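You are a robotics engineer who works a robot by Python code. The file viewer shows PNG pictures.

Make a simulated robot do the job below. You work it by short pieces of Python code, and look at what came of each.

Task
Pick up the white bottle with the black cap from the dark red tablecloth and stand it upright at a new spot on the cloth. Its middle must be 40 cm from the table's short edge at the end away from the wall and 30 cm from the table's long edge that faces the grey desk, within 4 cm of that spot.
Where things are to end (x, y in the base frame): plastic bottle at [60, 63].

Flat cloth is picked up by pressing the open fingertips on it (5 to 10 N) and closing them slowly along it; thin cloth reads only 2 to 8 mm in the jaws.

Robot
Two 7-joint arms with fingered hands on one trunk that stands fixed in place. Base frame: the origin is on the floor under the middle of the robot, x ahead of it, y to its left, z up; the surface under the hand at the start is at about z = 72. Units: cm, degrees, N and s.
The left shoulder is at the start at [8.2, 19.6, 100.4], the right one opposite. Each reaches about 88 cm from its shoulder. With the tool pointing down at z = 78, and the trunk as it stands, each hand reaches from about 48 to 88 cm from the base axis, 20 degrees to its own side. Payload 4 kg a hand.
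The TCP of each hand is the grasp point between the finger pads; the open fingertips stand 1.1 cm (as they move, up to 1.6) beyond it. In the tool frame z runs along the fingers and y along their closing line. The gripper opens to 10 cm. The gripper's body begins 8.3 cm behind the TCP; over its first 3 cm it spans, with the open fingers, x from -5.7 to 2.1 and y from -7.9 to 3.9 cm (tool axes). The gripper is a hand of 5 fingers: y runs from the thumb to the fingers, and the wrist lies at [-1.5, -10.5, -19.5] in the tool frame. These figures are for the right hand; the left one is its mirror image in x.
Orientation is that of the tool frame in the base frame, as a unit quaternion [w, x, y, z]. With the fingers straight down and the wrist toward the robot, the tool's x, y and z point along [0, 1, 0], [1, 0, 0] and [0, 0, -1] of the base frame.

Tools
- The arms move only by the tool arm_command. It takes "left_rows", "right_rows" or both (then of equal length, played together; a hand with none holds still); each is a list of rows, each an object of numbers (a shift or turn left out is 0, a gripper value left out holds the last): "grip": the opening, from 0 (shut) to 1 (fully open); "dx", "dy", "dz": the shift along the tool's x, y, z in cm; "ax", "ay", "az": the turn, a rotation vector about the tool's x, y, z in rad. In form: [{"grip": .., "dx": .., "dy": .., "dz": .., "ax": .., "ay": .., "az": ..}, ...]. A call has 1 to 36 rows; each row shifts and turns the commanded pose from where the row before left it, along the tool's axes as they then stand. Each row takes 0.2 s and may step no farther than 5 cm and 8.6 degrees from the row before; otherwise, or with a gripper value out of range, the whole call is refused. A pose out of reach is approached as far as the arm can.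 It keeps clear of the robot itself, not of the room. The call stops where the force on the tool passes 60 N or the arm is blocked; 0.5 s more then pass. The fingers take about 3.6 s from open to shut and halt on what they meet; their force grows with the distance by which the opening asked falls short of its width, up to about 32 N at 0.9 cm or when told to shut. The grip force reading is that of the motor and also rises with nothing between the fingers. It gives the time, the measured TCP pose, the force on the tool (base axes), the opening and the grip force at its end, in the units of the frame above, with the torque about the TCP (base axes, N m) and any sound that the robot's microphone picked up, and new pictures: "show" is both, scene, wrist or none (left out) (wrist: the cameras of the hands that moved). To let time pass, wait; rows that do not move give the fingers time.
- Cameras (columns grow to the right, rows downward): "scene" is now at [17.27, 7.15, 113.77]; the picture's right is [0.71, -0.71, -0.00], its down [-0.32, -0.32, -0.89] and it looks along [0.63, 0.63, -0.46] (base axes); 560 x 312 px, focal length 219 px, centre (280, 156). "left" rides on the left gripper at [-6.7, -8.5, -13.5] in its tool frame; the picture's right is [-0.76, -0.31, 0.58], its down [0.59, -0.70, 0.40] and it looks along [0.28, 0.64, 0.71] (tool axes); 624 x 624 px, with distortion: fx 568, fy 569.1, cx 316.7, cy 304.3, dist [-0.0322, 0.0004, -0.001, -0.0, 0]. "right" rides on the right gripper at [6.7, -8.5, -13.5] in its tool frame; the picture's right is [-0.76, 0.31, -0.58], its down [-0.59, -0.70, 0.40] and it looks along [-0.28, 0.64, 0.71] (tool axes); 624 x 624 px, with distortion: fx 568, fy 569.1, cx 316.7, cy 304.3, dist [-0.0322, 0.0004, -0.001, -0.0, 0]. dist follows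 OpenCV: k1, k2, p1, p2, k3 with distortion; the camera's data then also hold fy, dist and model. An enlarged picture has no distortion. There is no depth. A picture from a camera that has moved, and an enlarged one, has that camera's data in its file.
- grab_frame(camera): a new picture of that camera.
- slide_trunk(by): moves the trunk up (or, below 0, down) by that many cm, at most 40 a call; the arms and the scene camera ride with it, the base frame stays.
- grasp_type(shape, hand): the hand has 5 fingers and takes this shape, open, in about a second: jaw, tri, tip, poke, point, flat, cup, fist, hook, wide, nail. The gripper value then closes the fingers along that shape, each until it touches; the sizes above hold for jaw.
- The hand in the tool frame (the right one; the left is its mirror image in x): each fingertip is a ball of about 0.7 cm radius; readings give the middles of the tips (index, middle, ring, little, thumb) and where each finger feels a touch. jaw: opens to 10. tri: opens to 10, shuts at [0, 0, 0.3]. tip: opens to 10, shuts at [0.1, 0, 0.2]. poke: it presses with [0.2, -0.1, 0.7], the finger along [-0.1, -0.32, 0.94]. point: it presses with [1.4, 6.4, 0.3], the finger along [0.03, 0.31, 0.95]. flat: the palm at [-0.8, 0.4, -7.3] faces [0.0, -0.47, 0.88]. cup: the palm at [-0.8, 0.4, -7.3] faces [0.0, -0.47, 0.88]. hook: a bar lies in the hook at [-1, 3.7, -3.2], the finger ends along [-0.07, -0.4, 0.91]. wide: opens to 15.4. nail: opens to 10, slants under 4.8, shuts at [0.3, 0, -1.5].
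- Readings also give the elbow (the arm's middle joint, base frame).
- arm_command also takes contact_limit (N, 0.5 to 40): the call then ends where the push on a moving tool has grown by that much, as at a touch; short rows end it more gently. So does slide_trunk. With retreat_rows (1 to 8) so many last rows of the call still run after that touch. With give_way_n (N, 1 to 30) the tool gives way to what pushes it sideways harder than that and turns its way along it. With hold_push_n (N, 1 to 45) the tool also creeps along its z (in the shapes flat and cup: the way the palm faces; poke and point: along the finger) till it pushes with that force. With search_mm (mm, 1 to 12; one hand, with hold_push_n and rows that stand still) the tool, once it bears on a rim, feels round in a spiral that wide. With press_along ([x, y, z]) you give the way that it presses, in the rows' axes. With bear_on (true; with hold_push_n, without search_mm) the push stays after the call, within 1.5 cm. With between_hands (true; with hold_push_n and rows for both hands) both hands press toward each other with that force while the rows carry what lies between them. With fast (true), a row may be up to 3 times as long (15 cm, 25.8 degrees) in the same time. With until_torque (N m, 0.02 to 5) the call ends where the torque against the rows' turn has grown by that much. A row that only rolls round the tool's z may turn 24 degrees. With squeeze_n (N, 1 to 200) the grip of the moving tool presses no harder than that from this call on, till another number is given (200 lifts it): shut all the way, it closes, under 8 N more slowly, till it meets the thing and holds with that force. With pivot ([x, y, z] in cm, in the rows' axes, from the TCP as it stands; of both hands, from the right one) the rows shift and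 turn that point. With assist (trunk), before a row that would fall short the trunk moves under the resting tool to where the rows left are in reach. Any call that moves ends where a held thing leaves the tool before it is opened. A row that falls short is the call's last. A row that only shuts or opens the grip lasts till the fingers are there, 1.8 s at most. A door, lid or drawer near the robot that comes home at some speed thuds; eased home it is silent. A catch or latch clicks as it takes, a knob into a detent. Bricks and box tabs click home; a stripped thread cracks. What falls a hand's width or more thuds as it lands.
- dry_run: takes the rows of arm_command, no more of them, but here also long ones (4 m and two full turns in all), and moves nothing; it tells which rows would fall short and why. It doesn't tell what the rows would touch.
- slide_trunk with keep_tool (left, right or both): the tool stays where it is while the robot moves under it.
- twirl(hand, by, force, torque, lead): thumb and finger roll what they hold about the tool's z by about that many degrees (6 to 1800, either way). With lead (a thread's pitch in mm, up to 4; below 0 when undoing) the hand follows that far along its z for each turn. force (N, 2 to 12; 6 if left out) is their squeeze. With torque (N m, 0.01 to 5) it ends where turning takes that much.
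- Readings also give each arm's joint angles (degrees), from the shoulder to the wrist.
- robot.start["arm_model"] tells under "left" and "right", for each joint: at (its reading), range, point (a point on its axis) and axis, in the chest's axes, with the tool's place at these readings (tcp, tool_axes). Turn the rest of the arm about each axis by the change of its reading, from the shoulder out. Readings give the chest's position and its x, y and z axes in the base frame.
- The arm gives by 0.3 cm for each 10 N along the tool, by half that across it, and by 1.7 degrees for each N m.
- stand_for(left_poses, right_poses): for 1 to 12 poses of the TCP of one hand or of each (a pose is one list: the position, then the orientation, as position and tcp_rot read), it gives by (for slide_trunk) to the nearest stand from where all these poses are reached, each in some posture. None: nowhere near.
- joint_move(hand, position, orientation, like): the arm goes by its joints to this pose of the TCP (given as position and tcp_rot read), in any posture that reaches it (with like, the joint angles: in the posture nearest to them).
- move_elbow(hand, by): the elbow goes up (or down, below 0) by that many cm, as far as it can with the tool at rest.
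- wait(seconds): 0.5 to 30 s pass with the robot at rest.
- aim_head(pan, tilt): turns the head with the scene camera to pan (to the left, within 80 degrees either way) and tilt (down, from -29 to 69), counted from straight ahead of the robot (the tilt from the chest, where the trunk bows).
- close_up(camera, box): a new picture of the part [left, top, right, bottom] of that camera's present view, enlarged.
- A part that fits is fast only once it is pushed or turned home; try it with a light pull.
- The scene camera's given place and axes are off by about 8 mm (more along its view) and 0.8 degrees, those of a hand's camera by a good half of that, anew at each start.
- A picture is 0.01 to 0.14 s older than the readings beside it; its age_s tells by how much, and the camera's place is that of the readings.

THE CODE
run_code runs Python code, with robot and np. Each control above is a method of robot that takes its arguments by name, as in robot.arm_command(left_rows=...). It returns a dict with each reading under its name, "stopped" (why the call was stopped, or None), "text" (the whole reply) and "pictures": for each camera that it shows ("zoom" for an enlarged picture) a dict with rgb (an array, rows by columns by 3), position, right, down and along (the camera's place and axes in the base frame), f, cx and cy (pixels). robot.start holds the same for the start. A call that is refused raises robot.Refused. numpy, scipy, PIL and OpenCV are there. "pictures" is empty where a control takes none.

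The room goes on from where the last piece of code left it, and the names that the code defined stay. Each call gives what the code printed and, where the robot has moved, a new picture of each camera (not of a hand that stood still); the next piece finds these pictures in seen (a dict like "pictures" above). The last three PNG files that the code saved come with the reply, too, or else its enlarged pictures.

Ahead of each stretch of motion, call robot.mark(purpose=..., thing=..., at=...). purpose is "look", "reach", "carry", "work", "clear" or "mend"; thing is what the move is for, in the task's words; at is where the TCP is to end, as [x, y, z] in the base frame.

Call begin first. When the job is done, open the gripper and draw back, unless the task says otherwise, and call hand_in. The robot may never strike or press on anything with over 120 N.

Request:
begin()

```text
The code runs in /workdir/runs/start0.
time: 0.0
left_position: [37.88, 40.53, 98.14]
left_tcp_rot: [0.0, 0.707, 0.707, 0.0]
left_ft_force: [-0.2, -0.5, 0.5]
left_ft_torque: [0.04, 0.0, 0.0]
left_grip_width: 9.99
left_grasp_force: 0.0
left_shape: jaw
left_fingertips: [[-0.58, 5.49, -0.01], [1.1, 5.67, 0.4], [2.77, 5.74, 0.03], [4.24, 5.26, -2.08], [-0.09, -5.77, 0.27]]
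left_joint angles: [8.0, 75.4, 52.9, 128.9, 88.1, -105.3, 27.8]
left_elbow: [9.55, 53.48, 93.98]
right_position: [58.68, 3.24, 110.75]
right_tcp_rot: [0.0, 0.706, 0.708, 0.0]
right_ft_force: [-0.3, -0.1, -0.4]
right_ft_torque: [-0.02, -0.01, 0.0]
right_grip_width: 9.99
right_grasp_force: 0.0
right_shape: jaw
right_fingertips: [[0.54, 5.45, 0.0], [-1.12, 5.64, 0.32], [-2.77, 5.68, 0.08], [-4.27, 5.33, -2.13], [-0.03, -5.76, 0.24]]
right_joint angles: [115.4, 8.0, -54.0, 81.1, 58.7, -115.2, 58.2]
right_elbow: [41.38, -21.76, 110.03]
trunk travel left (down, up): [-20.5, 54.2]
chest position: [6.37, 0.02, 100.76]
chest axes: [[0.9777, 0.0005, -0.2102], [-0.0006, 1.0, -0.0002], [0.2102, 0.0003, 0.9777]]
head pan, tilt: [45.0, 27.2]
at 0 s; pictures: scene, right, left
```

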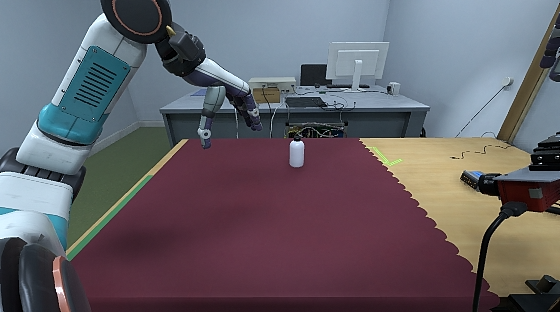

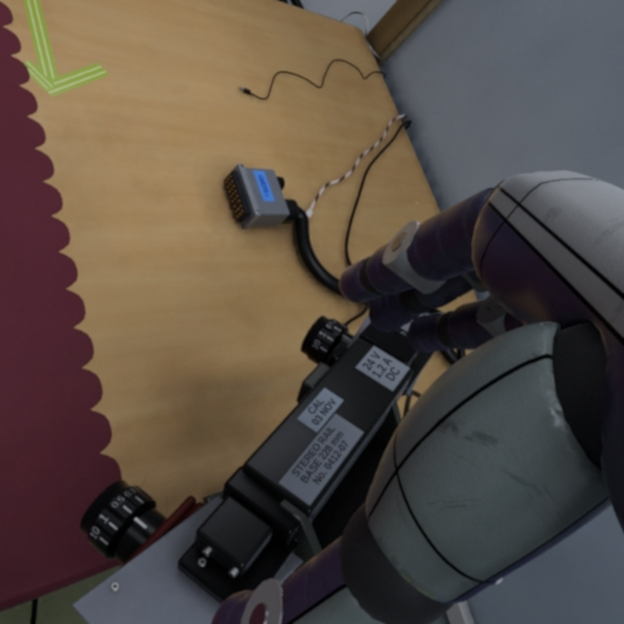

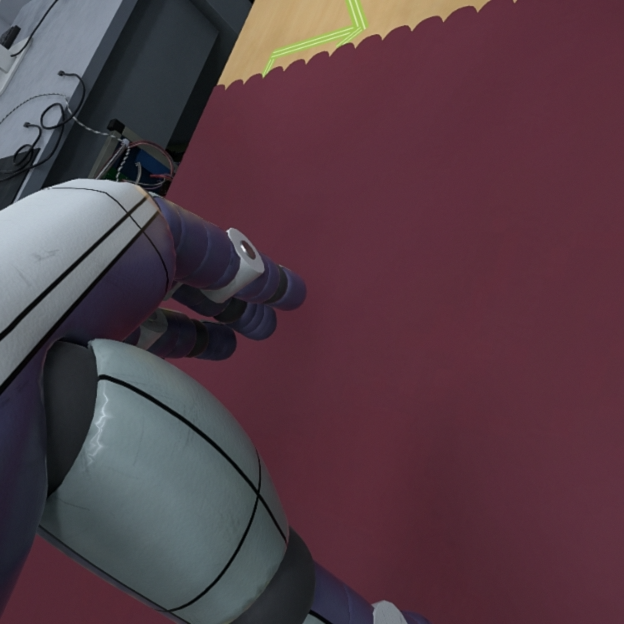

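```python
import numpy as np, json
from PIL import Image
S=robot.start
print([k for k in S])
sc=S['pictures']['scene']
print({k:v for k,v in sc.items() if k!='rgb'})
z=robot.close_up(camera='scene',box=[270,125,324,179])
zz=z['pictures']['zoom']
print({k:v for k,v in zz.items() if k!='rgb'}, zz['rgb'].shape)
Image.fromarray(zz['rgb']).save('z1.png')
z2=robot.close_up(camera='scene',box=[40,110,320,312])['pictures']['zoom']
print({k:v for k,v in z2.items() if k!='rgb'}, z2['rgb'].shape)
Image.fromarray(z2['rgb']).save('z2.png')
z3=robot.close_up(camera='scene',box=[280,110,560,312])['pictures']['zoom']
print({k:v for k,v in z3.items() if k!='rgb'}, z3['rgb'].shape)
Image.fromarray(z3['rgb']).save('z3.png')
print(S['arm_model'])
```

```text
['stopped', 'text', 'time', 'left_position', 'left_tcp_rot', 'left_ft_force', 'left_ft_torque', 'left_grip_width', 'left_grasp_force', 'left_shape', 'left_fingertips', 'left_joint angles', 'left_elbow', 'right_position', 'right_tcp_rot', 'right_ft_force', 'right_ft_torque', 'right_grip_width', 'right_grasp_force', 'right_shape', 'right_fingertips', 'right_joint angles', 'right_elbow', 'trunk travel left (down, up)', 'chest position', 'chest axes', 'head pan, tilt', 'pictures', 'arm_model']
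{'position': array([ 17.27,   7.15, 113.77]), 'right': array([ 7.074e-01, -7.068e-01, -2.000e-04]), 'down': array([-0.3233, -0.3233, -0.8894]), 'along': array([ 0.6286,  0.6292, -0.4572]), 'f': 219.3, 'cx': 280.0, 'cy': 156.0, 'age_s': 0.026}
{'position': array([ 17.27,   7.15, 113.77]), 'right': array([ 7.074e-01, -7.068e-01, -2.000e-04]), 'down': array([-0.3233, -0.3233, -0.8894]), 'along': array([ 0.6286,  0.6292, -0.4572]), 'f': 1266.8, 'cx': 181.8, 'cy': 179.1, 'age_s': 0.026} (312, 560, 3)
{'position': array([ 17.27,   7.15, 113.77]), 'right': array([ 7.074e-01, -7.068e-01, -2.000e-04]), 'down': array([-0.3233, -0.3233, -0.8894]), 'along': array([ 0.6286,  0.6292, -0.4572]), 'f': 338.7, 'cx': 432.5, 'cy': 71.0, 'age_s': 0.026} (312, 560, 3)
{'position': array([ 17.27,   7.15, 113.77]), 'right': array([ 7.074e-01, -7.068e-01, -2.000e-04]), 'down': array([-0.3233, -0.3233, -0.8894]), 'along': array([ 0.6286,  0.6292, -0.4572]), 'f': 338.7, 'cx': 127.5, 'cy': 71.0, 'age_s': 0.026} (312, 560, 3)
{'left': {'at': [7.97, 75.35, 52.93, 128.87, 88.07, -105.27, 27.83], 'range': [[-66.0, 170.0], [-23.0, 147.0], [-147.0, 147.0], [2.0, 144.0], [-164.0, 164.0], [-115.0, 115.0], [-172.0, 172.0]], 'point': [[1.95, 12.5, 0.03], [1.95, 19.6, 0.03], [2.31, 29.56, -2.55], [4.65, 53.42, -5.98], [9.3, 51.53, 3.33], [17.04, 41.84, 20.94], [21.2, 41.84, 17.34]], 'axis': [[0.0, -1.0, -0.0002], [0.9903, 0.0, 0.139], [-0.0351, -0.9675, 0.2503], [0.8712, -0.1523, -0.4666], [-0.3591, 0.4502, -0.8175], [-0.305, -0.8845, -0.3531], [-0.7563, -0.0004, 0.6542]], 'slides': [False, False, False, False, False, False, False], 'tcp': [31.42, 40.34, 4.09], 'tool_axes': [[-0.0004, 1.0, 0.0001], [0.9776, 0.0004, 0.2103], [0.2103, 0.0002, -0.9776]]}, 'right': {'at': [115.39, 8.0, -53.98, 81.08, 58.71, -115.17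, 58.24], 'range': [[-66.0, 170.0], [-23.0, 147.0], [-147.0, 147.0], [2.0, 144.0], [-164.0, 164.0], [-115.0, 115.0], [-172.0, 172.0]], 'point': [[1.95, -12.54, 0.02], [1.95, -19.64, 0.02], [11.16, -21.07, 4.4], [32.19, -21.98, 16.37], [34.84, -14.97, 23.85], [34.62, 1.61, 37.6], [38.78, 1.61, 34.0]], 'axis': [[0.0, -1.0, -0.0002], [0.4292, 0.0002, -0.9032], [0.8944, -0.1392, 0.425], [-0.4211, -0.5825, 0.6953], [-0.0103, 0.7695, 0.6385], [0.5564, -0.5262, 0.6431], [0.7564, 0.0003, -0.6541]], 'slides': [False, False, False, False, False, False, False], 'tcp': [49.01, 3.11, 20.76], 'tool_axes': [[-0.0004, 1.0, 0.0], [0.9776, 0.0004, 0.2104], [0.2104, 0.0001, -0.9776]]}}
at 0 s; pictures: z1.png, z2.png, z3.png
```

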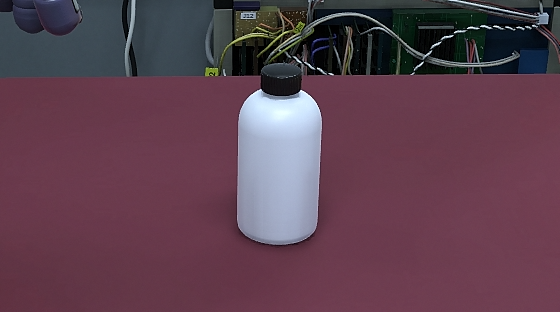

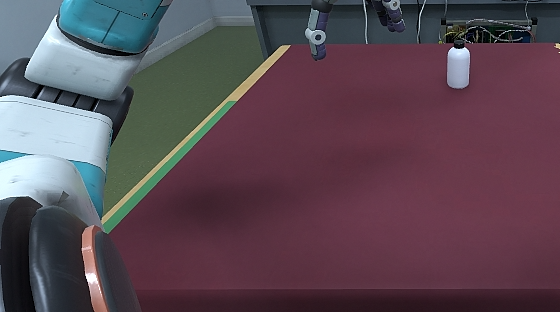

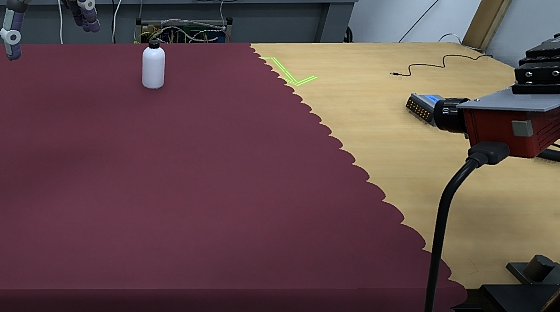

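```python
def ray(c,u,v):
    d=np.array(c['along'])+np.array(c['right'])*(u-c['cx'])/c['f']+np.array(c['down'])*(v-c['cy'])/c.get('fy',c['f'])
    return d/np.linalg.norm(d)
def hit(c,u,v,z=72):
    d=ray(c,u,v); p=np.array(c['position'])
    return p+d*(z-p[2])/d[2]
def proj(c,P):
    d=np.array(P)-c['position']
    return np.array([c['cx']+c['f']*d@c['right']/(d@c['along']), c['cy']+c.get('fy',c['f'])*d@c['down']/(d@c['along'])])
np.set_printoptions(precision=2,suppress=True)
print('bottle front',hit(zz,277,245),'L',hit(zz,237,229),'R',hit(zz,317,229))
print('far-left corner',hit(z2,281,45)); print('left edge',hit(z2,103,219), hit(z2,190,134))
print('far edge',hit(z2,400,44),hit(z3,300,43),hit(z3,440,42))
print('near edge',hit(z2,200,289),hit(z2,500,289),hit(z3,400,289))
for b,n in [([170,125,224,165],'a'),([50,215,120,275],'b'),([340,120,560,250],'c')]:
    q=robot.close_up(camera='scene',box=b)['pictures']['zoom']
    globals()['q'+n]=q
    Image.fromarray(q['rgb']).resize((1120,624),Image.LANCZOS).save(n+'.png')
```

```text
bottle front [72.44 53.55 72.  ] L [72.15 56.85 72.  ] R [75.94 53.06 72.  ]
far-left corner [ 53.47 111.37  72.  ]
left edge [ 7.35 65.21 72.  ] [21.43 79.29 72.  ]
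far edge [80.69 85.31 72.  ] [127.81  39.36  72.  ] [160.69   7.67  72.  ]
near edge [14.63 43.92 72.  ] [40.05 18.52 72.  ] [57.41  1.17 72.  ]
at 0 s; pictures: a.png, b.png, c.png
```

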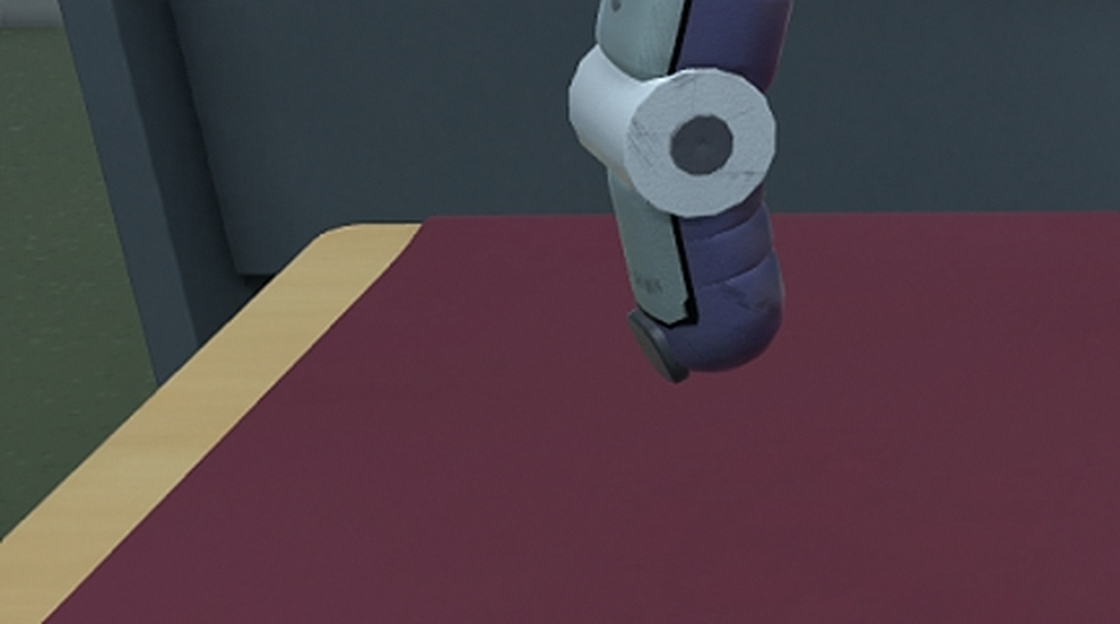

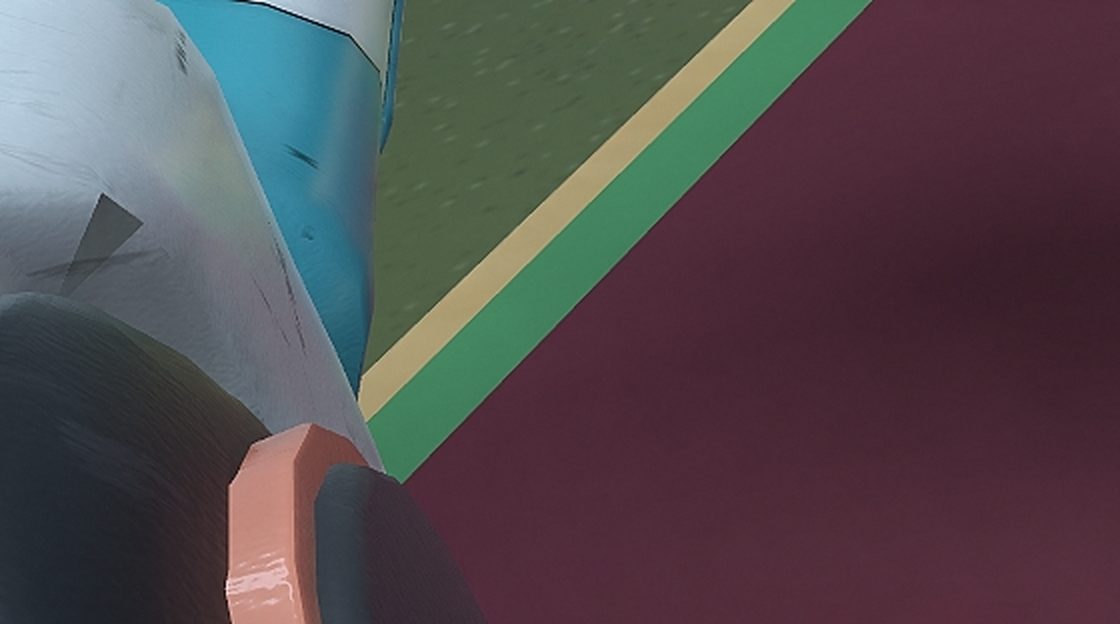

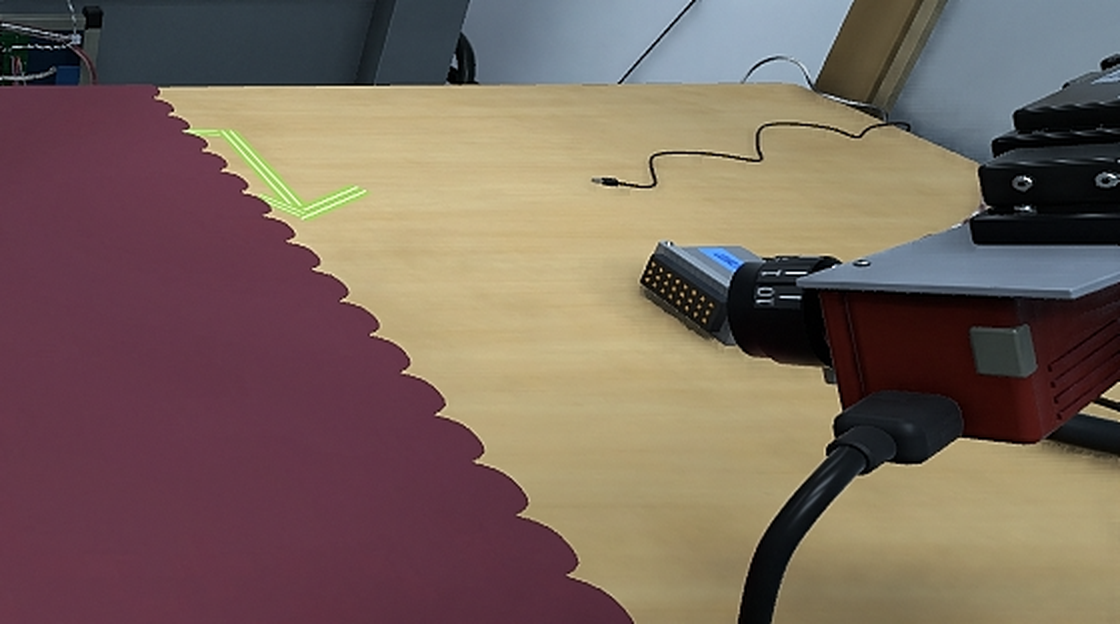

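```python
import cv2
from scipy.spatial.transform import Rotation as Rot, Slerp
def ray(c,u,v):
    if 'dist' in c and c['dist'] is not None:
        K=np.array([[c['f'],0,c['cx']],[0,c.get('fy',c['f']),c['cy']],[0,0,1]])
        x,y=cv2.undistortPoints(np.array([[[u,v]]],float),K,np.array(c['dist'],float))[0,0]
    else:
        x,y=(u-c['cx'])/c['f'],(v-c['cy'])/c.get('fy',c['f'])
    d=np.array(c['along'])+np.array(c['right'])*x+np.array(c['down'])*y
    return d/np.linalg.norm(d)
def tri(obs):
    A=np.zeros((3,3));b=np.zeros(3)
    for c,u,v in obs:
        d=ray(c,u,v);M=np.eye(3)-np.outer(d,d);A+=M;b+=M@c['position']
    P=np.linalg.solve(A,b)
    return P,[round(float(np.linalg.norm(np.cross(P-c['position'],ray(c,u,v)))),2) for c,u,v in obs]
L0=S['pictures']['left'];R0=S['pictures']['right']
print({k:v for k,v in L0.items() if k!='rgb'})
print('arrow tip',tri([(qc,302/2,219/2),(L0,367,28),(R0,50,95)]))
print(hit(qc,151,109.5),hit(L0,367,28),hit(R0,50,95))
print('thumb',proj(qa,[32.11,40.44,97.87])*2)
B=np.array([74.3,55.1])
for h in [0,8,9,10,11,12,13]: print(h,proj(zz,[*B,72+h]))
def q2R(q): return Rot.from_quat([q[1],q[2],q[3],q[0]])
def R2q(R): q=R.as_quat(); return [float(q[3]),float(q[0]),float(q[1]),float(q[2])]
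def side(h,p):
    h,p=np.radians([h,p])
    z=np.array([np.cos(h)*np.cos(p),np.sin(h)*np.cos(p),-np.sin(p)]);y=np.array([-np.sin(h),np.cos(h),0]);x=np.cross(y,z)
    return Rot.from_matrix(np.c_[x,y,z])
def rows_from(p0,R0,poses,grips=None):
    rows=[];p=np.array(p0,float);R=R0
    for i,(pn,Rn) in enumerate(poses):
        d=R.inv().apply(np.array(pn)-p);a=(R.inv()*Rn).as_rotvec()
        r=dict(dx=float(d[0]),dy=float(d[1]),dz=float(d[2]),ax=float(a[0]),ay=float(a[1]),az=float(a[2]))
        if grips is not None: r['grip']=float(grips[i])
        rows.append(r);p=np.array(pn,float);R=Rn
    return rows
p0=np.array(S['left_position']);Rs=q2R(S['left_tcp_rot'])
for h in [-15,0,15,30]:
  for p in [25,35]:
    Rg=side(h,p);G=np.array([*B,79]);pre=G-Rg.apply([0,0,12])
    T=np.array([60.3,62.8,79])
    rows=rows_from(p0,Rs,[(pre,Rg),(G,Rg),(G+[0,0,5],Rg),(T+[0,0,5],Rg),(T,Rg),(T-Rg.apply([0,0,12]),Rg)])
    print(h,p,np.degrees((Rs.inv()*Rg).magnitude()),robot.dry_run(left_rows=rows)['text'])
```

```text
{'position': array([ 29.34,  33.75, 111.42]), 'right': array([-0.31, -0.76, -0.58]), 'down': array([-0.7 ,  0.59, -0.4 ]), 'along': array([ 0.64,  0.28, -0.71]), 'f': 568.0, 'cx': 316.7, 'cy': 304.3, 'fy': 569.1, 'dist': array([-0.03,  0.  , -0.  , -0.  ,  0.  ]), 'model': 'radial', 'age_s': 0.034}
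arrow tip (array([96.97, 28.63, 72.09]), [0.74, 0.81, 0.23])
[98.73 29.18 72.  ] [95.53 28.74 72.  ] [97.2  28.48 72.  ]
thumb [667.86 354.33]
0 [277.95 226.88]
8 [282.24 118.37]
9 [282.81 104.12]
10 [283.38  89.71]
11 [283.95  75.13]
12 [284.54  60.38]
13 [285.13  45.46]
-15 25 96.00357513419951 every row is in reach
left fingertips at the last pose, as now bent (base frame): [[51.5, 70.7, 84.7], [51.2, 71.0, 82.9], [50.2, 71.3, 81.6], [47.6, 71.5, 81.1], [48.6, 59.8, 84.0]]
-15 35 90.54867314271002 every row is in reach
left fingertips at the last pose, as now bent (base frame): [[52.6, 70.4, 86.4], [52.0, 70.8, 84.8], [50.8, 71.2, 83.6], [48.2, 71.4, 83.6], [49.6, 59.5, 85.8]]
0 25 106.7795964927709 every row is in reach
left fingertips at the last pose, as now bent (base frame): [[49.7, 68.1, 84.7], [49.3, 68.3, 82.9], [48.3, 68.4, 81.6], [45.7, 67.9, 81.1], [49.7, 56.8, 84.0]]
0 35 102.31063758959297 every row is in reach
left fingertips at the last pose, as now bent (base frame): [[50.8, 68.1, 86.4], [50.2, 68.3, 84.8], [48.9, 68.4, 83.6], [46.3, 67.9, 83.6], [50.7, 56.8, 85.8]]
15 25 118.21563368865455 every row is in reach
left fingertips at the last pose, as now bent (base frame): [[48.6, 65.2, 84.7], [48.2, 65.3, 82.9], [47.2, 65.1, 81.6], [44.9, 64.0, 81.1], [51.6, 54.3, 84.0]]
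15 35 114.63571995549464 every row is in reach
left fingertips at the last pose, as now bent (base frame): [[49.8, 65.5, 86.4], [49.1, 65.5, 84.8], [47.8, 65.3, 83.6], [45.4, 64.1, 83.6], [52.6, 54.6, 85.8]]
30 25 130.11661612712138 every row is in reach
left fingertips at the last pose, as now bent (base frame): [[48.4, 62.1, 84.7], [48.0, 62.1, 82.9], [47.0, 61.6, 81.6], [45.0, 59.9, 81.1], [54.0, 52.3, 84.0]]
30 35 127.34448932537518 every row is in reach
left fingertips at the last pose, as now bent (base frame): [[49.4, 62.7, 86.4], [48.7, 62.5, 84.8], [47.5, 61.9, 83.6], [45.5, 60.2, 83.6], [54.9, 52.8, 85.7]]
at 0 s; pictures: scene
```

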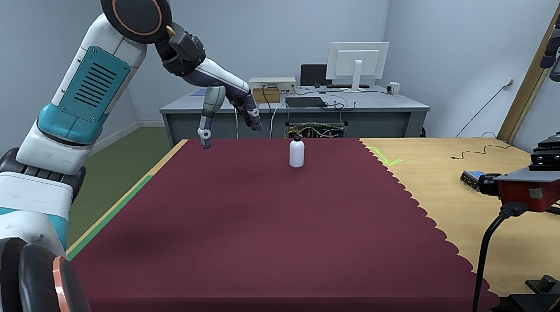

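```python
M=S['arm_model']['left']
Cp=np.array(S['chest position']);CA=np.array(S['chest axes']).T
def fk(q):
    R=np.eye(3);t=np.zeros(3);pts=[]
    for i in range(7):
        a=np.array(M['axis'][i]);a=a/np.linalg.norm(a);p=np.array(M['point'][i])
        pts.append(Cp+CA@(R@p+t))
        Ri=Rot.from_rotvec(a*np.radians(q[i]-M['at'][i])).as_matrix()
        t=R@(p-Ri@p)+t;R=R@Ri
    return Cp+CA@(R@np.array(M['tcp'])+t),Rot.from_matrix(CA@R@np.array(M['tool_axes']).T),pts
def ik(q,P,R):
    q=np.array(q,float)
    for it in range(20):
        p,r,_=fk(q);e=np.r_[P-p,30*(R*r.inv()).as_rotvec()]
        if np.linalg.norm(e)<.01:break
        J=np.zeros((6,7))
        for j in range(7):
            d=q.copy();d[j]+=.01;p2,r2,_=fk(d);J[:,j]=np.r_[p2-p,30*(r2*r.inv()).as_rotvec()]/.01
        q+=J.T@np.linalg.solve(J@J.T+1e-4*np.eye(6),e)
    return q
def line(pa,Ra,pb,Rb,n,ease=True):
    sl=Slerp([0,1],Rot.concatenate([Ra,Rb]));out=[]
    for i in range(1,n+1):
        t=i/n;s=0.5*t+0.5*(3*t*t-2*t**3) if ease else t
        out.append((np.array(pa)*(1-s)+np.array(pb)*s,sl(min(s,1))))
    return out
B=np.array([73.2,54.7])
for h in [-20,-10,0,10]:
    Rg=side(h,30);G=np.array([*B,77.8]);pre=G-Rg.apply([0,0,12]);T=np.array([60,63,77.8])
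    q=np.array(M['at']);pa,Ra=p0,Rs
    print('h',h)
    for name,pb in [('pre',pre),('G',G),('T',T),('back',T-Rg.apply([0,0,12]))]:
        for P,R in line(pa,Ra,pb,Rg,10): q=ik(q,P,R)
        pa,Ra=pb,Rg;pts=fk(q)[2]
        print(' ',name,pb,q.round(0),'elbow',pts[3],'wrist',pts[5])
```

```text
h -20
  pre [63.43 58.25 83.8 ] [ 26.  44.  23.  93.  33. -55.  75.] elbow [16.66 44.4  77.95] wrist [43.26 54.41 92.24]
  G [73.2 54.7 77.8] [ 41.  36.   9.  74.  23. -44.  75.] elbow [24.31 40.09 77.77] wrist [53.03 50.85 86.24]
  T [60.  63.  77.8] [ 16.  46.  27.  86.  43. -43.  68.] elbow [12.4  45.38 77.87] wrist [39.83 59.15 86.24]
  back [50.23 66.55 83.8 ] [ -1.  49.  49.  95.  56. -51.  63.] elbow [ 5.51 46.94 79.56] wrist [30.06 62.71 92.24]
h -10
  pre [62.97 56.5  83.8 ] [ 26.  40.  20. 100.  16. -61.  90.] elbow [17.14 42.49 76.18] wrist [43.77 49.21 92.25]
  G [73.2 54.7 77.8] [ 41.  33.   8.  77.   5. -48.  91.] elbow [24.93 38.51 76.86] wrist [54.   47.41 86.25]
  T [60.  63.  77.8] [ 16.  43.  25.  91.  24. -47.  87.] elbow [12.75 44.18 76.63] wrist [40.8  55.71 86.25]
  back [49.77 64.8  83.8 ] [ -2.  45.  47. 106.  37. -55.  82.] elbow [ 4.76 45.57 77.98] wrist [30.57 57.51 92.25]
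h 0
  pre [62.81 54.7  83.8 ] [ 27.  39.  14. 105.   1. -70. 105.] elbow [18.06 41.67 75.78] wrist [45.17 44.19 92.25]
  G [73.2 54.7 77.8] [ 43.  32.   2.  78.  -8. -55. 108.] elbow [25.73 38.03 77.06] wrist [55.56 44.19 86.25]
  T [60.  63.  77.8] [ 17.  43.  20.  94.   8. -53. 104.] elbow [13.29 43.97 76.51] wrist [42.36 52.49 86.25]
  back [49.61 63.   83.8 ] [ -2.  44.  41. 114.  20. -62. 100.] elbow [ 4.85 45.04 77.37] wrist [31.97 52.49 92.25]
h 10
  pre [62.97 52.9  83.8 ] [ 31.  40.   3. 106.  -9. -81. 119.] elbow [19.72 41.98 76.79] wrist [47.42 39.48 92.25]
  G [73.2 54.7 77.8] [ 46.  34.  -7.  76. -17. -64. 123.] elbow [26.98 38.35 78.32] wrist [57.66 41.28 86.25]
  T [60.  63.  77.8] [ 19.  47.  12.  95.  -3. -62. 122.] elbow [14.1  45.05 77.86] wrist [44.46 49.58 86.25]
  back [49.77 61.2  83.8 ] [ -1.  48.  33. 118.   7. -73. 118.] elbow [ 5.6  46.07 78.45] wrist [34.22 47.78 92.25]
at 0 s; pictures: none, as the robot has not moved
```

```python
for h,p in [(-45,60),(-30,60),(-15,60),(-30,50),(-15,50),(-30,70)]:
    Rg=side(h,p);G=np.array([*B,78.2]);pre=G-Rg.apply([0,0,12]);T=np.array([60,63,78.2])
    q=np.array(M['at']);pa,Ra=p0,Rs
    print('h',h,'p',p,round(np.degrees((Rs.inv()*Rg).magnitude())))
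    for name,pb in [('pre',pre),('G',G),('T',T),('back',T-Rg.apply([0,0,12]))]:
        for P,R in line(pa,Ra,pb,Rg,10): q=ik(q,P,R)
        pa,Ra=pb,Rg;pts=fk(q)[2]
        print(' ',name,pb,q.round(0),'elbow',pts[3],'wrist',pts[5])
    rows=rows_from(p0,Rs,[(pre,Rg),(G,Rg),(G+[0,0,5],Rg),(T+[0,0,5],Rg),(T,Rg),(T-Rg.apply([0,0,12]),Rg)])
    print(robot.dry_run(left_rows=rows)['text'].split('\n')[0])
```

```text
h -45 p 60 54
  pre [68.96 58.94 88.59] [-41. 118.  33.  59. 120. -34.  39.] elbow [ 23.87  49.12 108.96] wrist [ 53.7   59.32 104.72]
  G [73.2 54.7 78.2] [-59. 126.  36.  55. 124. -21.  43.] elbow [ 29.26  46.53 105.11] wrist [57.95 55.08 94.33]
  T [60.  63.  78.2] [-36. 102.  26.  71. 111. -25.  37.] elbow [ 16.19  52.98 103.75] wrist [44.75 63.38 94.33]
  back [55.76 67.24 88.59] [-15.  93.  31.  69.  99. -49.  32.] elbow [ 11.96  53.84 101.95] wrist [ 40.51  67.62 104.72]
every row is in reach
h -30 p 60 66
  pre [68.   57.7  88.59] [-32. 118.  26.  73.  88. -36.  83.] elbow [ 22.32  49.29 110.83] wrist [ 53.17  54.12 104.73]
  G [73.2 54.7 78.2] [-53. 128.  28.  63.  87. -23.  95.] elbow [ 29.82  45.62 107.25] wrist [58.37 51.12 94.33]
  T [60.  63.  78.2] [-28. 103.  17.  80.  74. -28.  86.] elbow [ 15.93  52.89 105.03] wrist [45.17 59.42 94.33]
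  back [54.8  66.   88.59] [ -1.  83.  29.  83.  68. -60.  62.] elbow [10.27 53.87 97.19] wrist [ 39.97  62.42 104.73]
every row is in reach
h -15 p 60 80
  pre [67.4  56.25 88.59] [-32. 120.  27.  80.  71. -48. 112.] elbow [ 22.98  48.63 111.75] wrist [ 54.01  48.96 104.73]
  G [73.2 54.7 78.2] [-54. 131.  31.  65.  72. -36. 121.] elbow [ 30.96  44.57 107.45] wrist [59.8  47.41 94.33]
  T [60.  63.  78.2] [-31. 105.  21.  84.  57. -40. 115.] elbow [ 16.98  52.56 105.5 ] wrist [46.6  55.71 94.33]
  back [54.2  64.55 88.59] [ -4.  83.  31.  93.  54. -69.  87.] elbow [10.07 53.89 97.24] wrist [ 40.81  57.26 104.73]
every row is in reach
h -30 p 50 71
  pre [66.52 58.56 87.39] [-25. 114.  15.  78.  85. -23.  91.] elbow [ 19.35  50.74 110.18] wrist [ 49.41  56.29 101.36]
  G [73.2 54.7 78.2] [-52. 126.  24.  66.  72. -12. 117.] elbow [ 28.63  46.59 107.13] wrist [56.09 52.44 92.17]
  T [60.  63.  78.2] [-20. 104.   2.  80.  73. -13.  95.] elbow [ 15.33  52.88 105.99] wrist [42.89 60.74 92.17]
  back [53.32 66.86 87.39] [ 26. 110. -37.  85. 108. -19.  59.] elbow [  8.2   52.56 110.48] wrist [ 36.21  64.6  101.36]
every row is in reach
h -15 p 50 84
  pre [65.75 56.7  87.39] [-24. 114.  18.  89.  58. -40. 128.] elbow [ 19.42  50.52 110.78] wrist [ 49.81  50.08 101.36]
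  G [73.2 54.7 78.2] [-52. 128.  27.  71.  54. -29. 144.] elbow [ 29.52  45.77 107.57] wrist [57.26 48.09 92.17]
  T [60.  63.  78.2] [-25. 100.  13.  87.  45. -33. 128.] elbow [ 14.73  53.26 104.1 ] wrist [44.06 56.39 92.17]
  back [52.55 65.   87.39] [-10.  71.  42.  98.  49. -64.  85.] elbow [ 7.   52.79 91.13] wrist [ 36.61  58.38 101.36]
every row is in reach
h -30 p 70 63
  pre [69.65 56.75 89.48] [-39. 125.  32.  65.  91. -46.  76.] elbow [ 26.26  46.74 111.68] wrist [ 57.39  51.69 107.28]
  G [73.2 54.7 78.2] [-56. 132.  33.  58.  91. -34.  85.] elbow [ 31.55  44.16 106.92] wrist [60.94 49.63 96.  ]
  T [60.  63.  78.2] [-33. 107.  22.  78.  75. -37.  82.] elbow [ 18.22  52.07 106.32] wrist [47.74 57.94 96.01]
  back [56.45 65.05 89.48] [ -9.  98.  23.  80.  75. -58.  66.] elbow [ 13.13  53.39 105.18] wrist [ 44.19  59.99 107.28]
every row is in reach
at 0 s; pictures: scene
```

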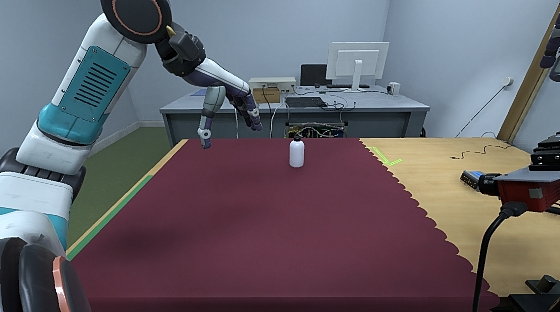

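```python
Rg=side(-20,50);G=np.array([*B,78.0]);pre=G-Rg.apply([0,0,12])
poses=line(p0,Rs,pre,Rg,13)
rows=rows_from(p0,Rs,poses,[1]*13)
print(max(np.degrees(np.linalg.norm([r['ax'],r['ay'],r['az']])) for r in rows))
dr=robot.dry_run(left_rows=rows)['text'];print(dr)
if dr.startswith('every row'):
    robot.mark(purpose='reach',thing='white bottle with the black cap',at=[float(v) for v in G])
    r=robot.arm_command(left_rows=rows)
    print(r['text'])
    cmdP,cmdR=pre,Rg
```

```text
7.619520992805251
every row is in reach
left fingertips at the last pose, as now bent (base frame): [[68.3, 62.2, 87.6], [67.4, 62.7, 86.2], [66.0, 63.3, 85.5], [63.4, 63.7, 86.1], [64.2, 51.6, 87.0]]
time: 3.7
left_position: [65.94, 57.04, 87.39]
left_tcp_rot: [0.338, 0.164, 0.925, -0.059]
left_ft_force: [-0.3, 0.4, -0.2]
left_ft_torque: [0.01, -0.04, 0.04]
left_grip_width: 9.99
left_grasp_force: 0.0
left_shape: jaw
left_fingertips: [[-0.58, 5.49, -0.01], [1.1, 5.67, 0.4], [2.77, 5.74, 0.03], [4.24, 5.26, -2.08], [-0.09, -5.77, 0.27]]
left_joint angles: [-24.9, 111.3, 20.4, 86.2, 61.2, -35.9, 118.0]
left_elbow: [18.59, 51.12, 109.36]
right_position: [58.7, 3.12, 110.71]
right_tcp_rot: [0.0, 0.706, 0.708, 0.0]
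right_ft_force: [0.0, 0.3, -0.1]
right_ft_torque: [0.03, -0.01, 0.01]
right_grip_width: 9.99
right_grasp_force: 0.1
right_shape: jaw
right_fingertips: [[0.54, 5.45, 0.0], [-1.12, 5.64, 0.32], [-2.77, 5.68, 0.08], [-4.27, 5.33, -2.13], [-0.03, -5.76, 0.24]]
right_joint angles: [115.4, 8.0, -53.9, 81.1, 58.7, -115.2, 58.2]
right_elbow: [41.07, -22.0, 110.1]
left joints allow a turn about the tool's z of: [120.0, -90.0]
trunk travel left (down, up): [-20.5, 54.2]
chest position: [6.38, 0.02, 100.77]
chest axes: [[0.9777, -0.0002, -0.2101], [0.0002, 1.0, -0.0002], [0.2101, 0.0001, 0.9777]]
head pan, tilt: [45.0, 27.2]
at 4 s; pictures: scene, left
```

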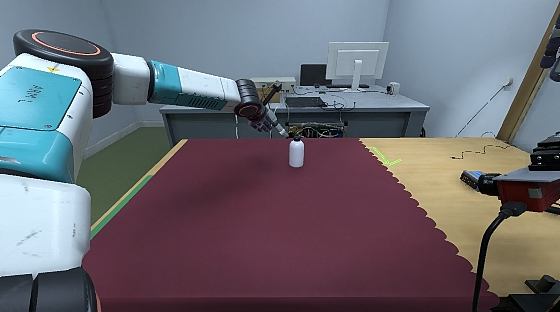

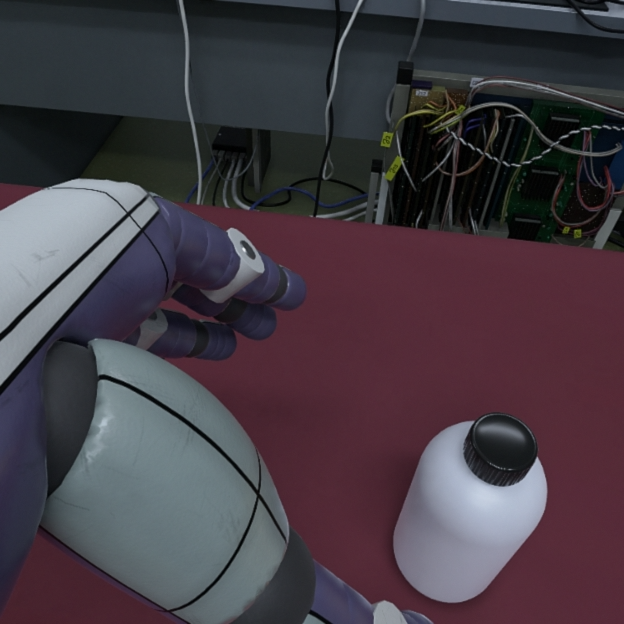

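```python
L1=seen['left']
print(L1['position'])
print('cap top',tri([(L1,503.5,440),(zz,281.5,70)]))
def projd(c,P):
    P=np.atleast_2d(P)-c['position'];X=np.c_[P@c['right'],P@c['down'],P@c['along']]
    K=np.array([[c['f'],0,c['cx']],[0,c.get('fy',c['f']),c['cy']],[0,0,1]])
    return cv2.projectPoints(X,np.zeros(3),np.zeros(3),K,np.array(c.get('dist',np.zeros(5)),float))[0][:,0]
pts=np.array([hit(L1,u,v,72.5)[:2] for u,v in [(394,545),(399,570),(415,591),(448,603),(475,596),(491,582)]])
A=np.c_[2*pts,np.ones(len(pts))];s=np.linalg.lstsq(A,(pts**2).sum(1),rcond=None)[0]
print('base circle',s[:2],np.sqrt(s[2]+s[0]**2+s[1]**2))
for z in [82.8,83.2,83.6]: print(z,hit(L1,503.5,440,z))
for u,v in [(20,185),(300,215),(600,249)]:
    P=hit(L1,u,v);print('far edge',P,(P[0]+P[1])/2**.5)
def overlay(c,C,name,z0=72,scale=1):
    im=cv2.resize(np.array(c['rgb']),None,fx=scale,fy=scale);t=np.linspace(0,2*np.pi,60)
    for h,rad in [(0.5,2.65),(7.6,2.65),(11.2,1.3)]:
        uv=projd(c,np.c_[C[0]+rad*np.cos(t),C[1]+rad*np.sin(t),np.full(60,z0+h)])*scale
        cv2.polylines(im,[uv.round().astype(np.int32)],True,(0,255,0),1)
    Image.fromarray(im).save(name)
overlay(L1,s[:2],'ov.png')
```

```text
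[ 59.69  50.22 101.91]
cap top (array([72.06, 53.62, 84.36]), [0.17, 0.17])
base circle [72.57 53.79] 2.611733706891446
82.8 [72.98 54.02 82.8 ]
83.2 [72.71 53.94 83.2 ]
83.6 [72.43 53.86 83.6 ]
far edge [65.76 98.01 72.  ] 115.79984340533181
far edge [83.44 80.65 72.  ] 116.02691399177344
far edge [101.43  62.87  72.  ] 116.17688941325754
at 4 s; pictures: ov.png
```

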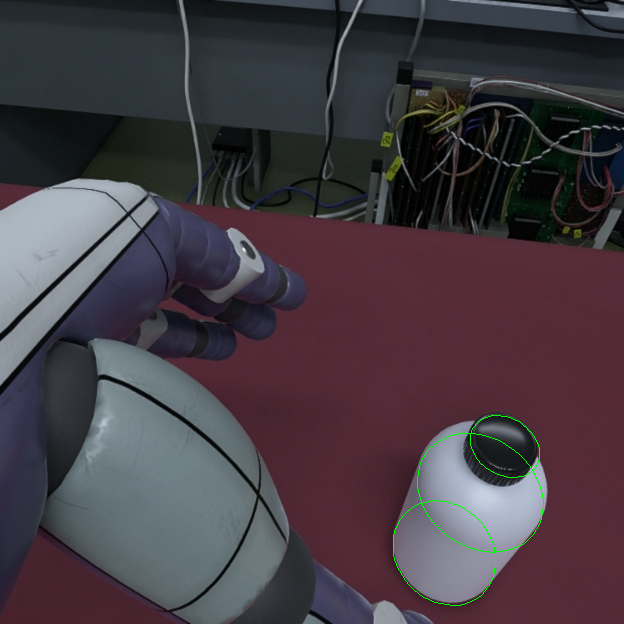

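```python
Pm=np.array(r['left_position']);Rm=q2R(r['left_tcp_rot'])
print('tips in picture',projd(L1,Pm+Rm.apply(r['left_fingertips'])))
B=np.array([72.55,53.8]);fw=np.array([np.cos(np.radians(-20)),np.sin(np.radians(-20)),0])
G=np.array([*B,77.8])+0.2*fw
rows=rows_from(cmdP,cmdR,line(cmdP,cmdR,G,Rg,8),[1]*8)
robot.mark(purpose='reach',thing='white bottle with the black cap',at=[float(v) for v in G])
r=robot.arm_command(left_rows=rows,show='wrist')
cmdP=G
print(G);print(r['text'])
L2=r['pictures']['left'];overlay(L2,B,'ov.png')
```

```text
tips in picture [[282.79 278.04]
 [254.87 306.73]
 [215.86 327.55]
 [147.22 339.29]
 [402.07 614.82]]
[72.74 53.73 77.8 ]
time: 5.8
left_position: [72.82, 53.55, 77.9]
left_tcp_rot: [0.338, 0.165, 0.925, -0.06]
left_ft_force: [0.5, -0.1, -0.1]
left_ft_torque: [-0.01, 0.01, 0.02]
left_grip_width: 9.99
left_grasp_force: 0.0
left_shape: jaw
left_fingertips: [[-0.58, 5.49, -0.01], [1.1, 5.67, 0.4], [2.77, 5.74, 0.03], [4.24, 5.26, -2.08], [-0.09, -5.77, 0.27]]
left_joint angles: [-52.7, 124.7, 30.1, 73.4, 51.4, -27.0, 139.6]
left_elbow: [28.28, 47.02, 106.86]
right_position: [58.67, 3.16, 110.7]
right_tcp_rot: [0.0, 0.706, 0.708, 0.0]
right_ft_force: [0.5, -0.5, -0.1]
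right_ft_torque: [0.02, 0.0, 0.0]
right_grip_width: 9.99
right_grasp_force: 0.1
right_shape: jaw
right_fingertips: [[0.54, 5.45, 0.0], [-1.12, 5.64, 0.32], [-2.77, 5.68, 0.08], [-4.27, 5.33, -2.13], [-0.03, -5.76, 0.24]]
right_joint angles: [115.3, 8.0, -53.9, 81.1, 58.7, -115.2, 58.2]
right_elbow: [41.34, -21.85, 109.83]
left joints allow a turn about the tool's z of: [30.0, -70.0]
trunk travel left (down, up): [-20.5, 54.2]
chest position: [6.37, 0.03, 100.77]
chest axes: [[0.9777, 0.0001, -0.2101], [-0.0002, 1.0, -0.0003], [0.2101, 0.0003, 0.9777]]
head pan, tilt: [45.0, 27.2]
at 6 s; pictures: scene, left, ov.png
```

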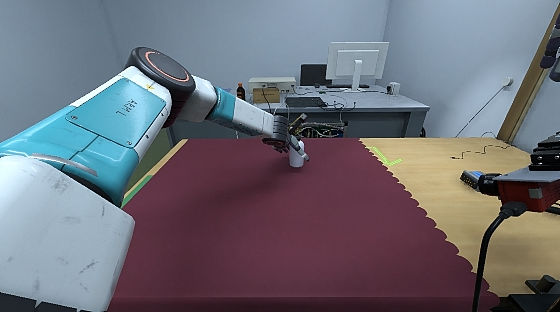

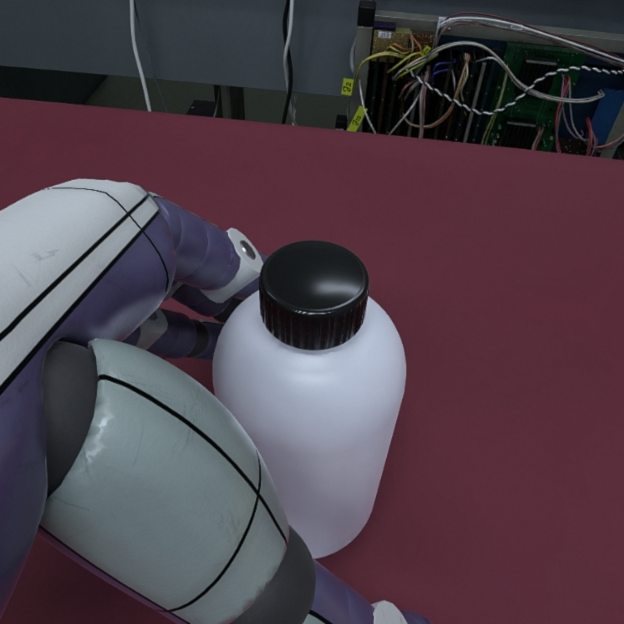

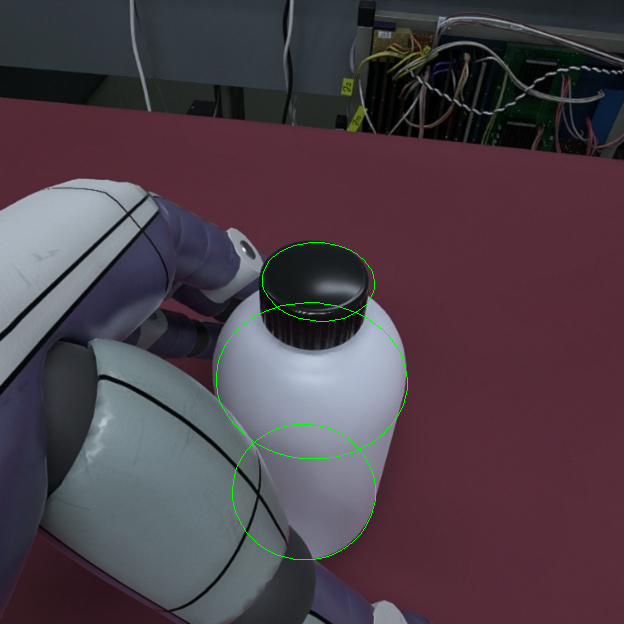

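```python
print('cap',tri([(L1,503.5,440),(L2,314.5,277)]))
r=robot.arm_command(left_rows=[dict(grip=0.3),dict(grip=0.3),dict(grip=0.3)],squeeze_n=14,show='wrist')
print(r['text'])
L3=r['pictures']['left']
z4=robot.close_up(camera='scene',box=[270,125,324,179])['pictures']['zoom']
Image.fromarray(z4['rgb']).resize((1120,624),Image.LANCZOS).save('z4.png')
```

```text
cap (array([72.6 , 53.93, 83.21]), [0.08, 0.08])
time: 8.2
left_position: [72.81, 53.57, 77.93]
left_tcp_rot: [0.337, 0.165, 0.925, -0.059]
left_ft_force: [-0.1, -0.1, 0.7]
left_mean force: [-0.04, -0.01, 0.08]
left_ft_torque: [0.04, 0.02, 0.0]
left_grip_width: 3.81
left_grasp_force: 13.7
left_shape: jaw
left_fingertips: [[-0.57, 2.58, 0.36], [1.16, 2.54, 0.4], [2.77, 1.85, -0.01], [4.31, 1.95, -1.22], [-0.17, -3.49, 0.34]]
left_touch: [[-0.65, 2.14, 0.28], [1.01, 2.16, 0.47], [2.5, 1.46, 0.31], -, [-0.14, -2.9, 0.37]]
left_joint angles: [-52.6, 124.7, 30.0, 73.4, 51.4, -27.0, 139.6]
left_elbow: [28.28, 47.02, 106.86]
right_position: [58.68, 3.16, 110.69]
right_tcp_rot: [0.0, 0.706, 0.708, 0.0]
right_ft_force: [0.4, 0.3, -0.5]
right_mean force: [0.21, -0.11, 0.04]
right_ft_torque: [0.0, -0.02, -0.02]
right_grip_width: 9.99
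right_grasp_force: 0.1
right_shape: jaw
right_fingertips: [[0.54, 5.45, 0.0], [-1.12, 5.64, 0.32], [-2.77, 5.68, 0.08], [-4.27, 5.33, -2.13], [-0.03, -5.76, 0.24]]
right_joint angles: [115.3, 8.0, -53.9, 81.1, 58.7, -115.2, 58.2]
right_elbow: [41.34, -21.85, 109.83]
left joints allow a turn about the tool's z of: [30.0, -70.0]
trunk travel left (down, up): [-20.5, 54.2]
chest position: [6.38, 0.02, 100.77]
chest axes: [[0.9777, 0.0002, -0.2102], [-0.0003, 1.0, -0.0002], [0.2102, 0.0002, 0.9777]]
head pan, tilt: [45.0, 27.2]
at 8 s; pictures: scene, left, z4.png
```

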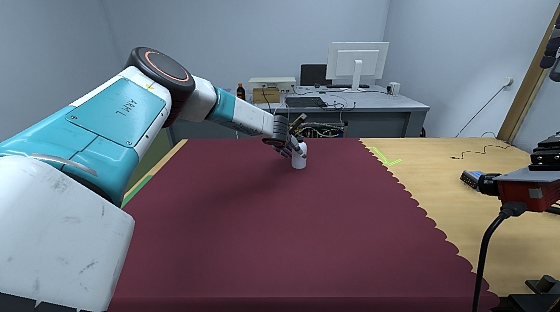

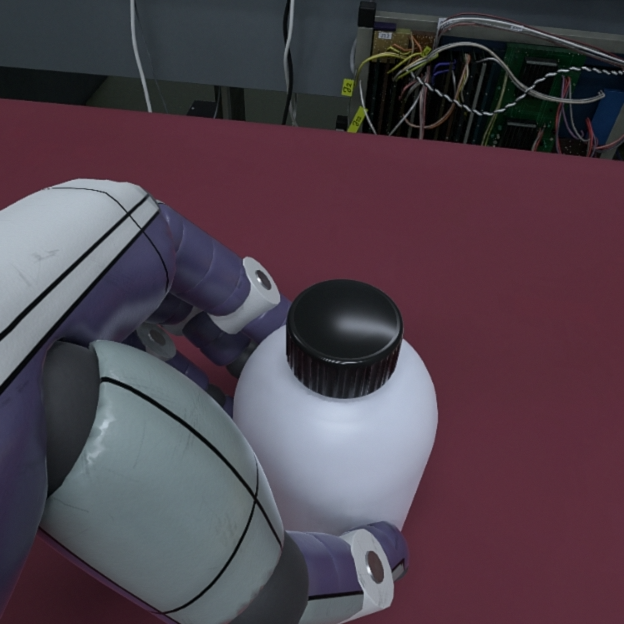

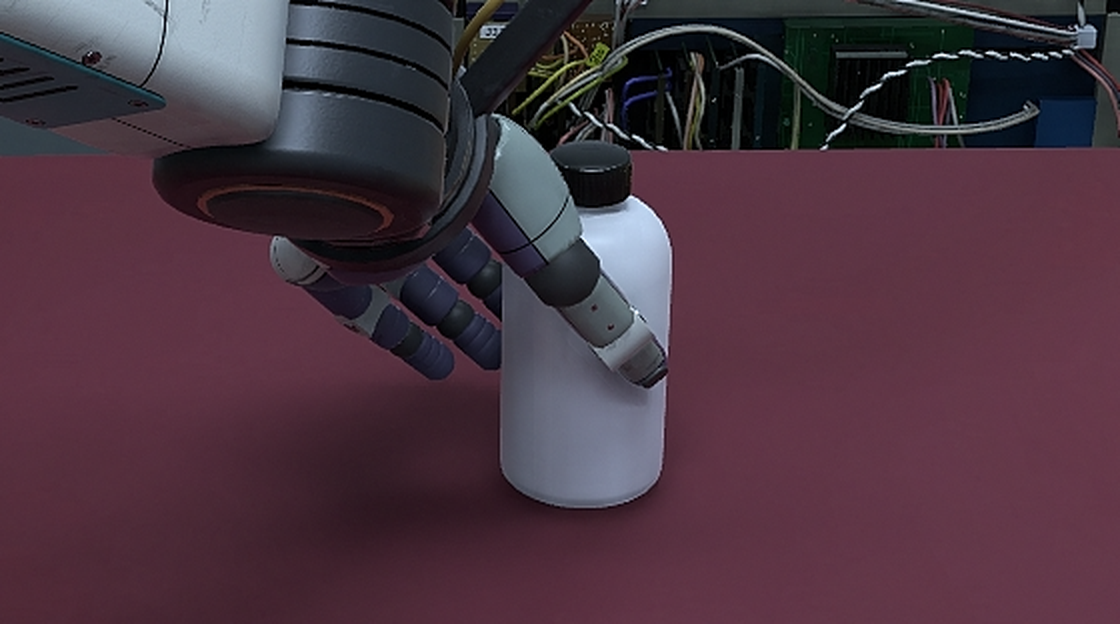

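```python
T=np.array([60.15,63.2,G[2]])
P0,P1,P2,P3=G,G+[0,0,9],T+[0,0,9],T+[0,0,1.2]
poses=[]
n=14
for i in range(1,n+1):
    t=i/n;s=0.5*t+0.5*(3*t*t-2*t**3)
    poses.append(((1-s)**3*P0+3*s*(1-s)**2*P1+3*s*s*(1-s)*P2+s**3*P3,Rg))
rows=rows_from(cmdP,cmdR,poses)
dr=robot.dry_run(left_rows=rows)['text'];print(dr)
if dr.startswith('every row'):
    robot.mark(purpose='carry',thing='white bottle with the black cap',at=[float(v) for v in T])
    r=robot.arm_command(left_rows=rows,show='wrist');cmdP=P3
    print(r['text']);L4=r['pictures']['left']
    u,v=proj(sc,[60,63,77])
    z5=robot.close_up(camera='scene',box=[int(u-27),int(v-27),int(u+27),int(v+27)])['pictures']['zoom']
    Image.fromarray(z5['rgb']).resize((1120,624),Image.LANCZOS).save('z5.png')
```

```text
every row is in reach
left fingertips at the last pose, as now bent (base frame): [[61.7, 65.2, 79.2], [60.5, 65.7, 78.0], [58.8, 65.4, 77.3], [57.0, 66.3, 77.2], [59.2, 59.6, 78.9]]
time: 11.5
left_position: [60.2, 63.01, 79.16]
left_tcp_rot: [0.338, 0.165, 0.925, -0.061]
left_ft_force: [0.2, -0.3, 0.3]
left_ft_torque: [-0.02, 0.0, -0.04]
left_grip_width: 3.73
left_grasp_force: 13.7
left_shape: jaw
left_fingertips: [[-0.64, 2.71, 0.43], [1.16, 2.54, 0.4], [2.77, 1.85, -0.01], [4.31, 1.95, -1.22], [-0.1, -3.37, 0.32]]
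left_touch: [[-0.62, 2.17, 0.44], [1.03, 2.12, 0.6], -, -, [0.06, -2.89, 0.35]]
left_joint angles: [-20.9, 97.9, 13.3, 85.7, 52.3, -29.5, 113.9]
left_elbow: [13.73, 53.36, 103.31]
right_position: [58.68, 3.16, 110.7]
right_tcp_rot: [0.0, 0.706, 0.708, 0.0]
right_ft_force: [0.2, -0.1, -0.2]
right_ft_torque: [-0.01, 0.02, -0.04]
right_grip_width: 9.99
right_grasp_force: 0.1
right_shape: jaw
right_fingertips: [[0.54, 5.45, 0.0], [-1.12, 5.64, 0.32], [-2.77, 5.68, 0.08], [-4.27, 5.33, -2.13], [-0.03, -5.76, 0.24]]
right_joint angles: [115.6, 7.9, -53.8, 81.0, 58.7, -115.3, 58.1]
right_elbow: [41.34, -21.85, 109.83]
left joints allow a turn about the tool's z of: [100.0, -100.0]
trunk travel left (down, up): [-20.5, 54.2]
chest position: [6.34, 0.05, 100.7]
chest axes: [[0.9774, -0.0003, -0.2116], [0.0002, 1.0, -0.0001], [0.2116, 0.0001, 0.9774]]
head pan, tilt: [45.0, 27.2]
at 11 s; pictures: scene, left, z5.png
```

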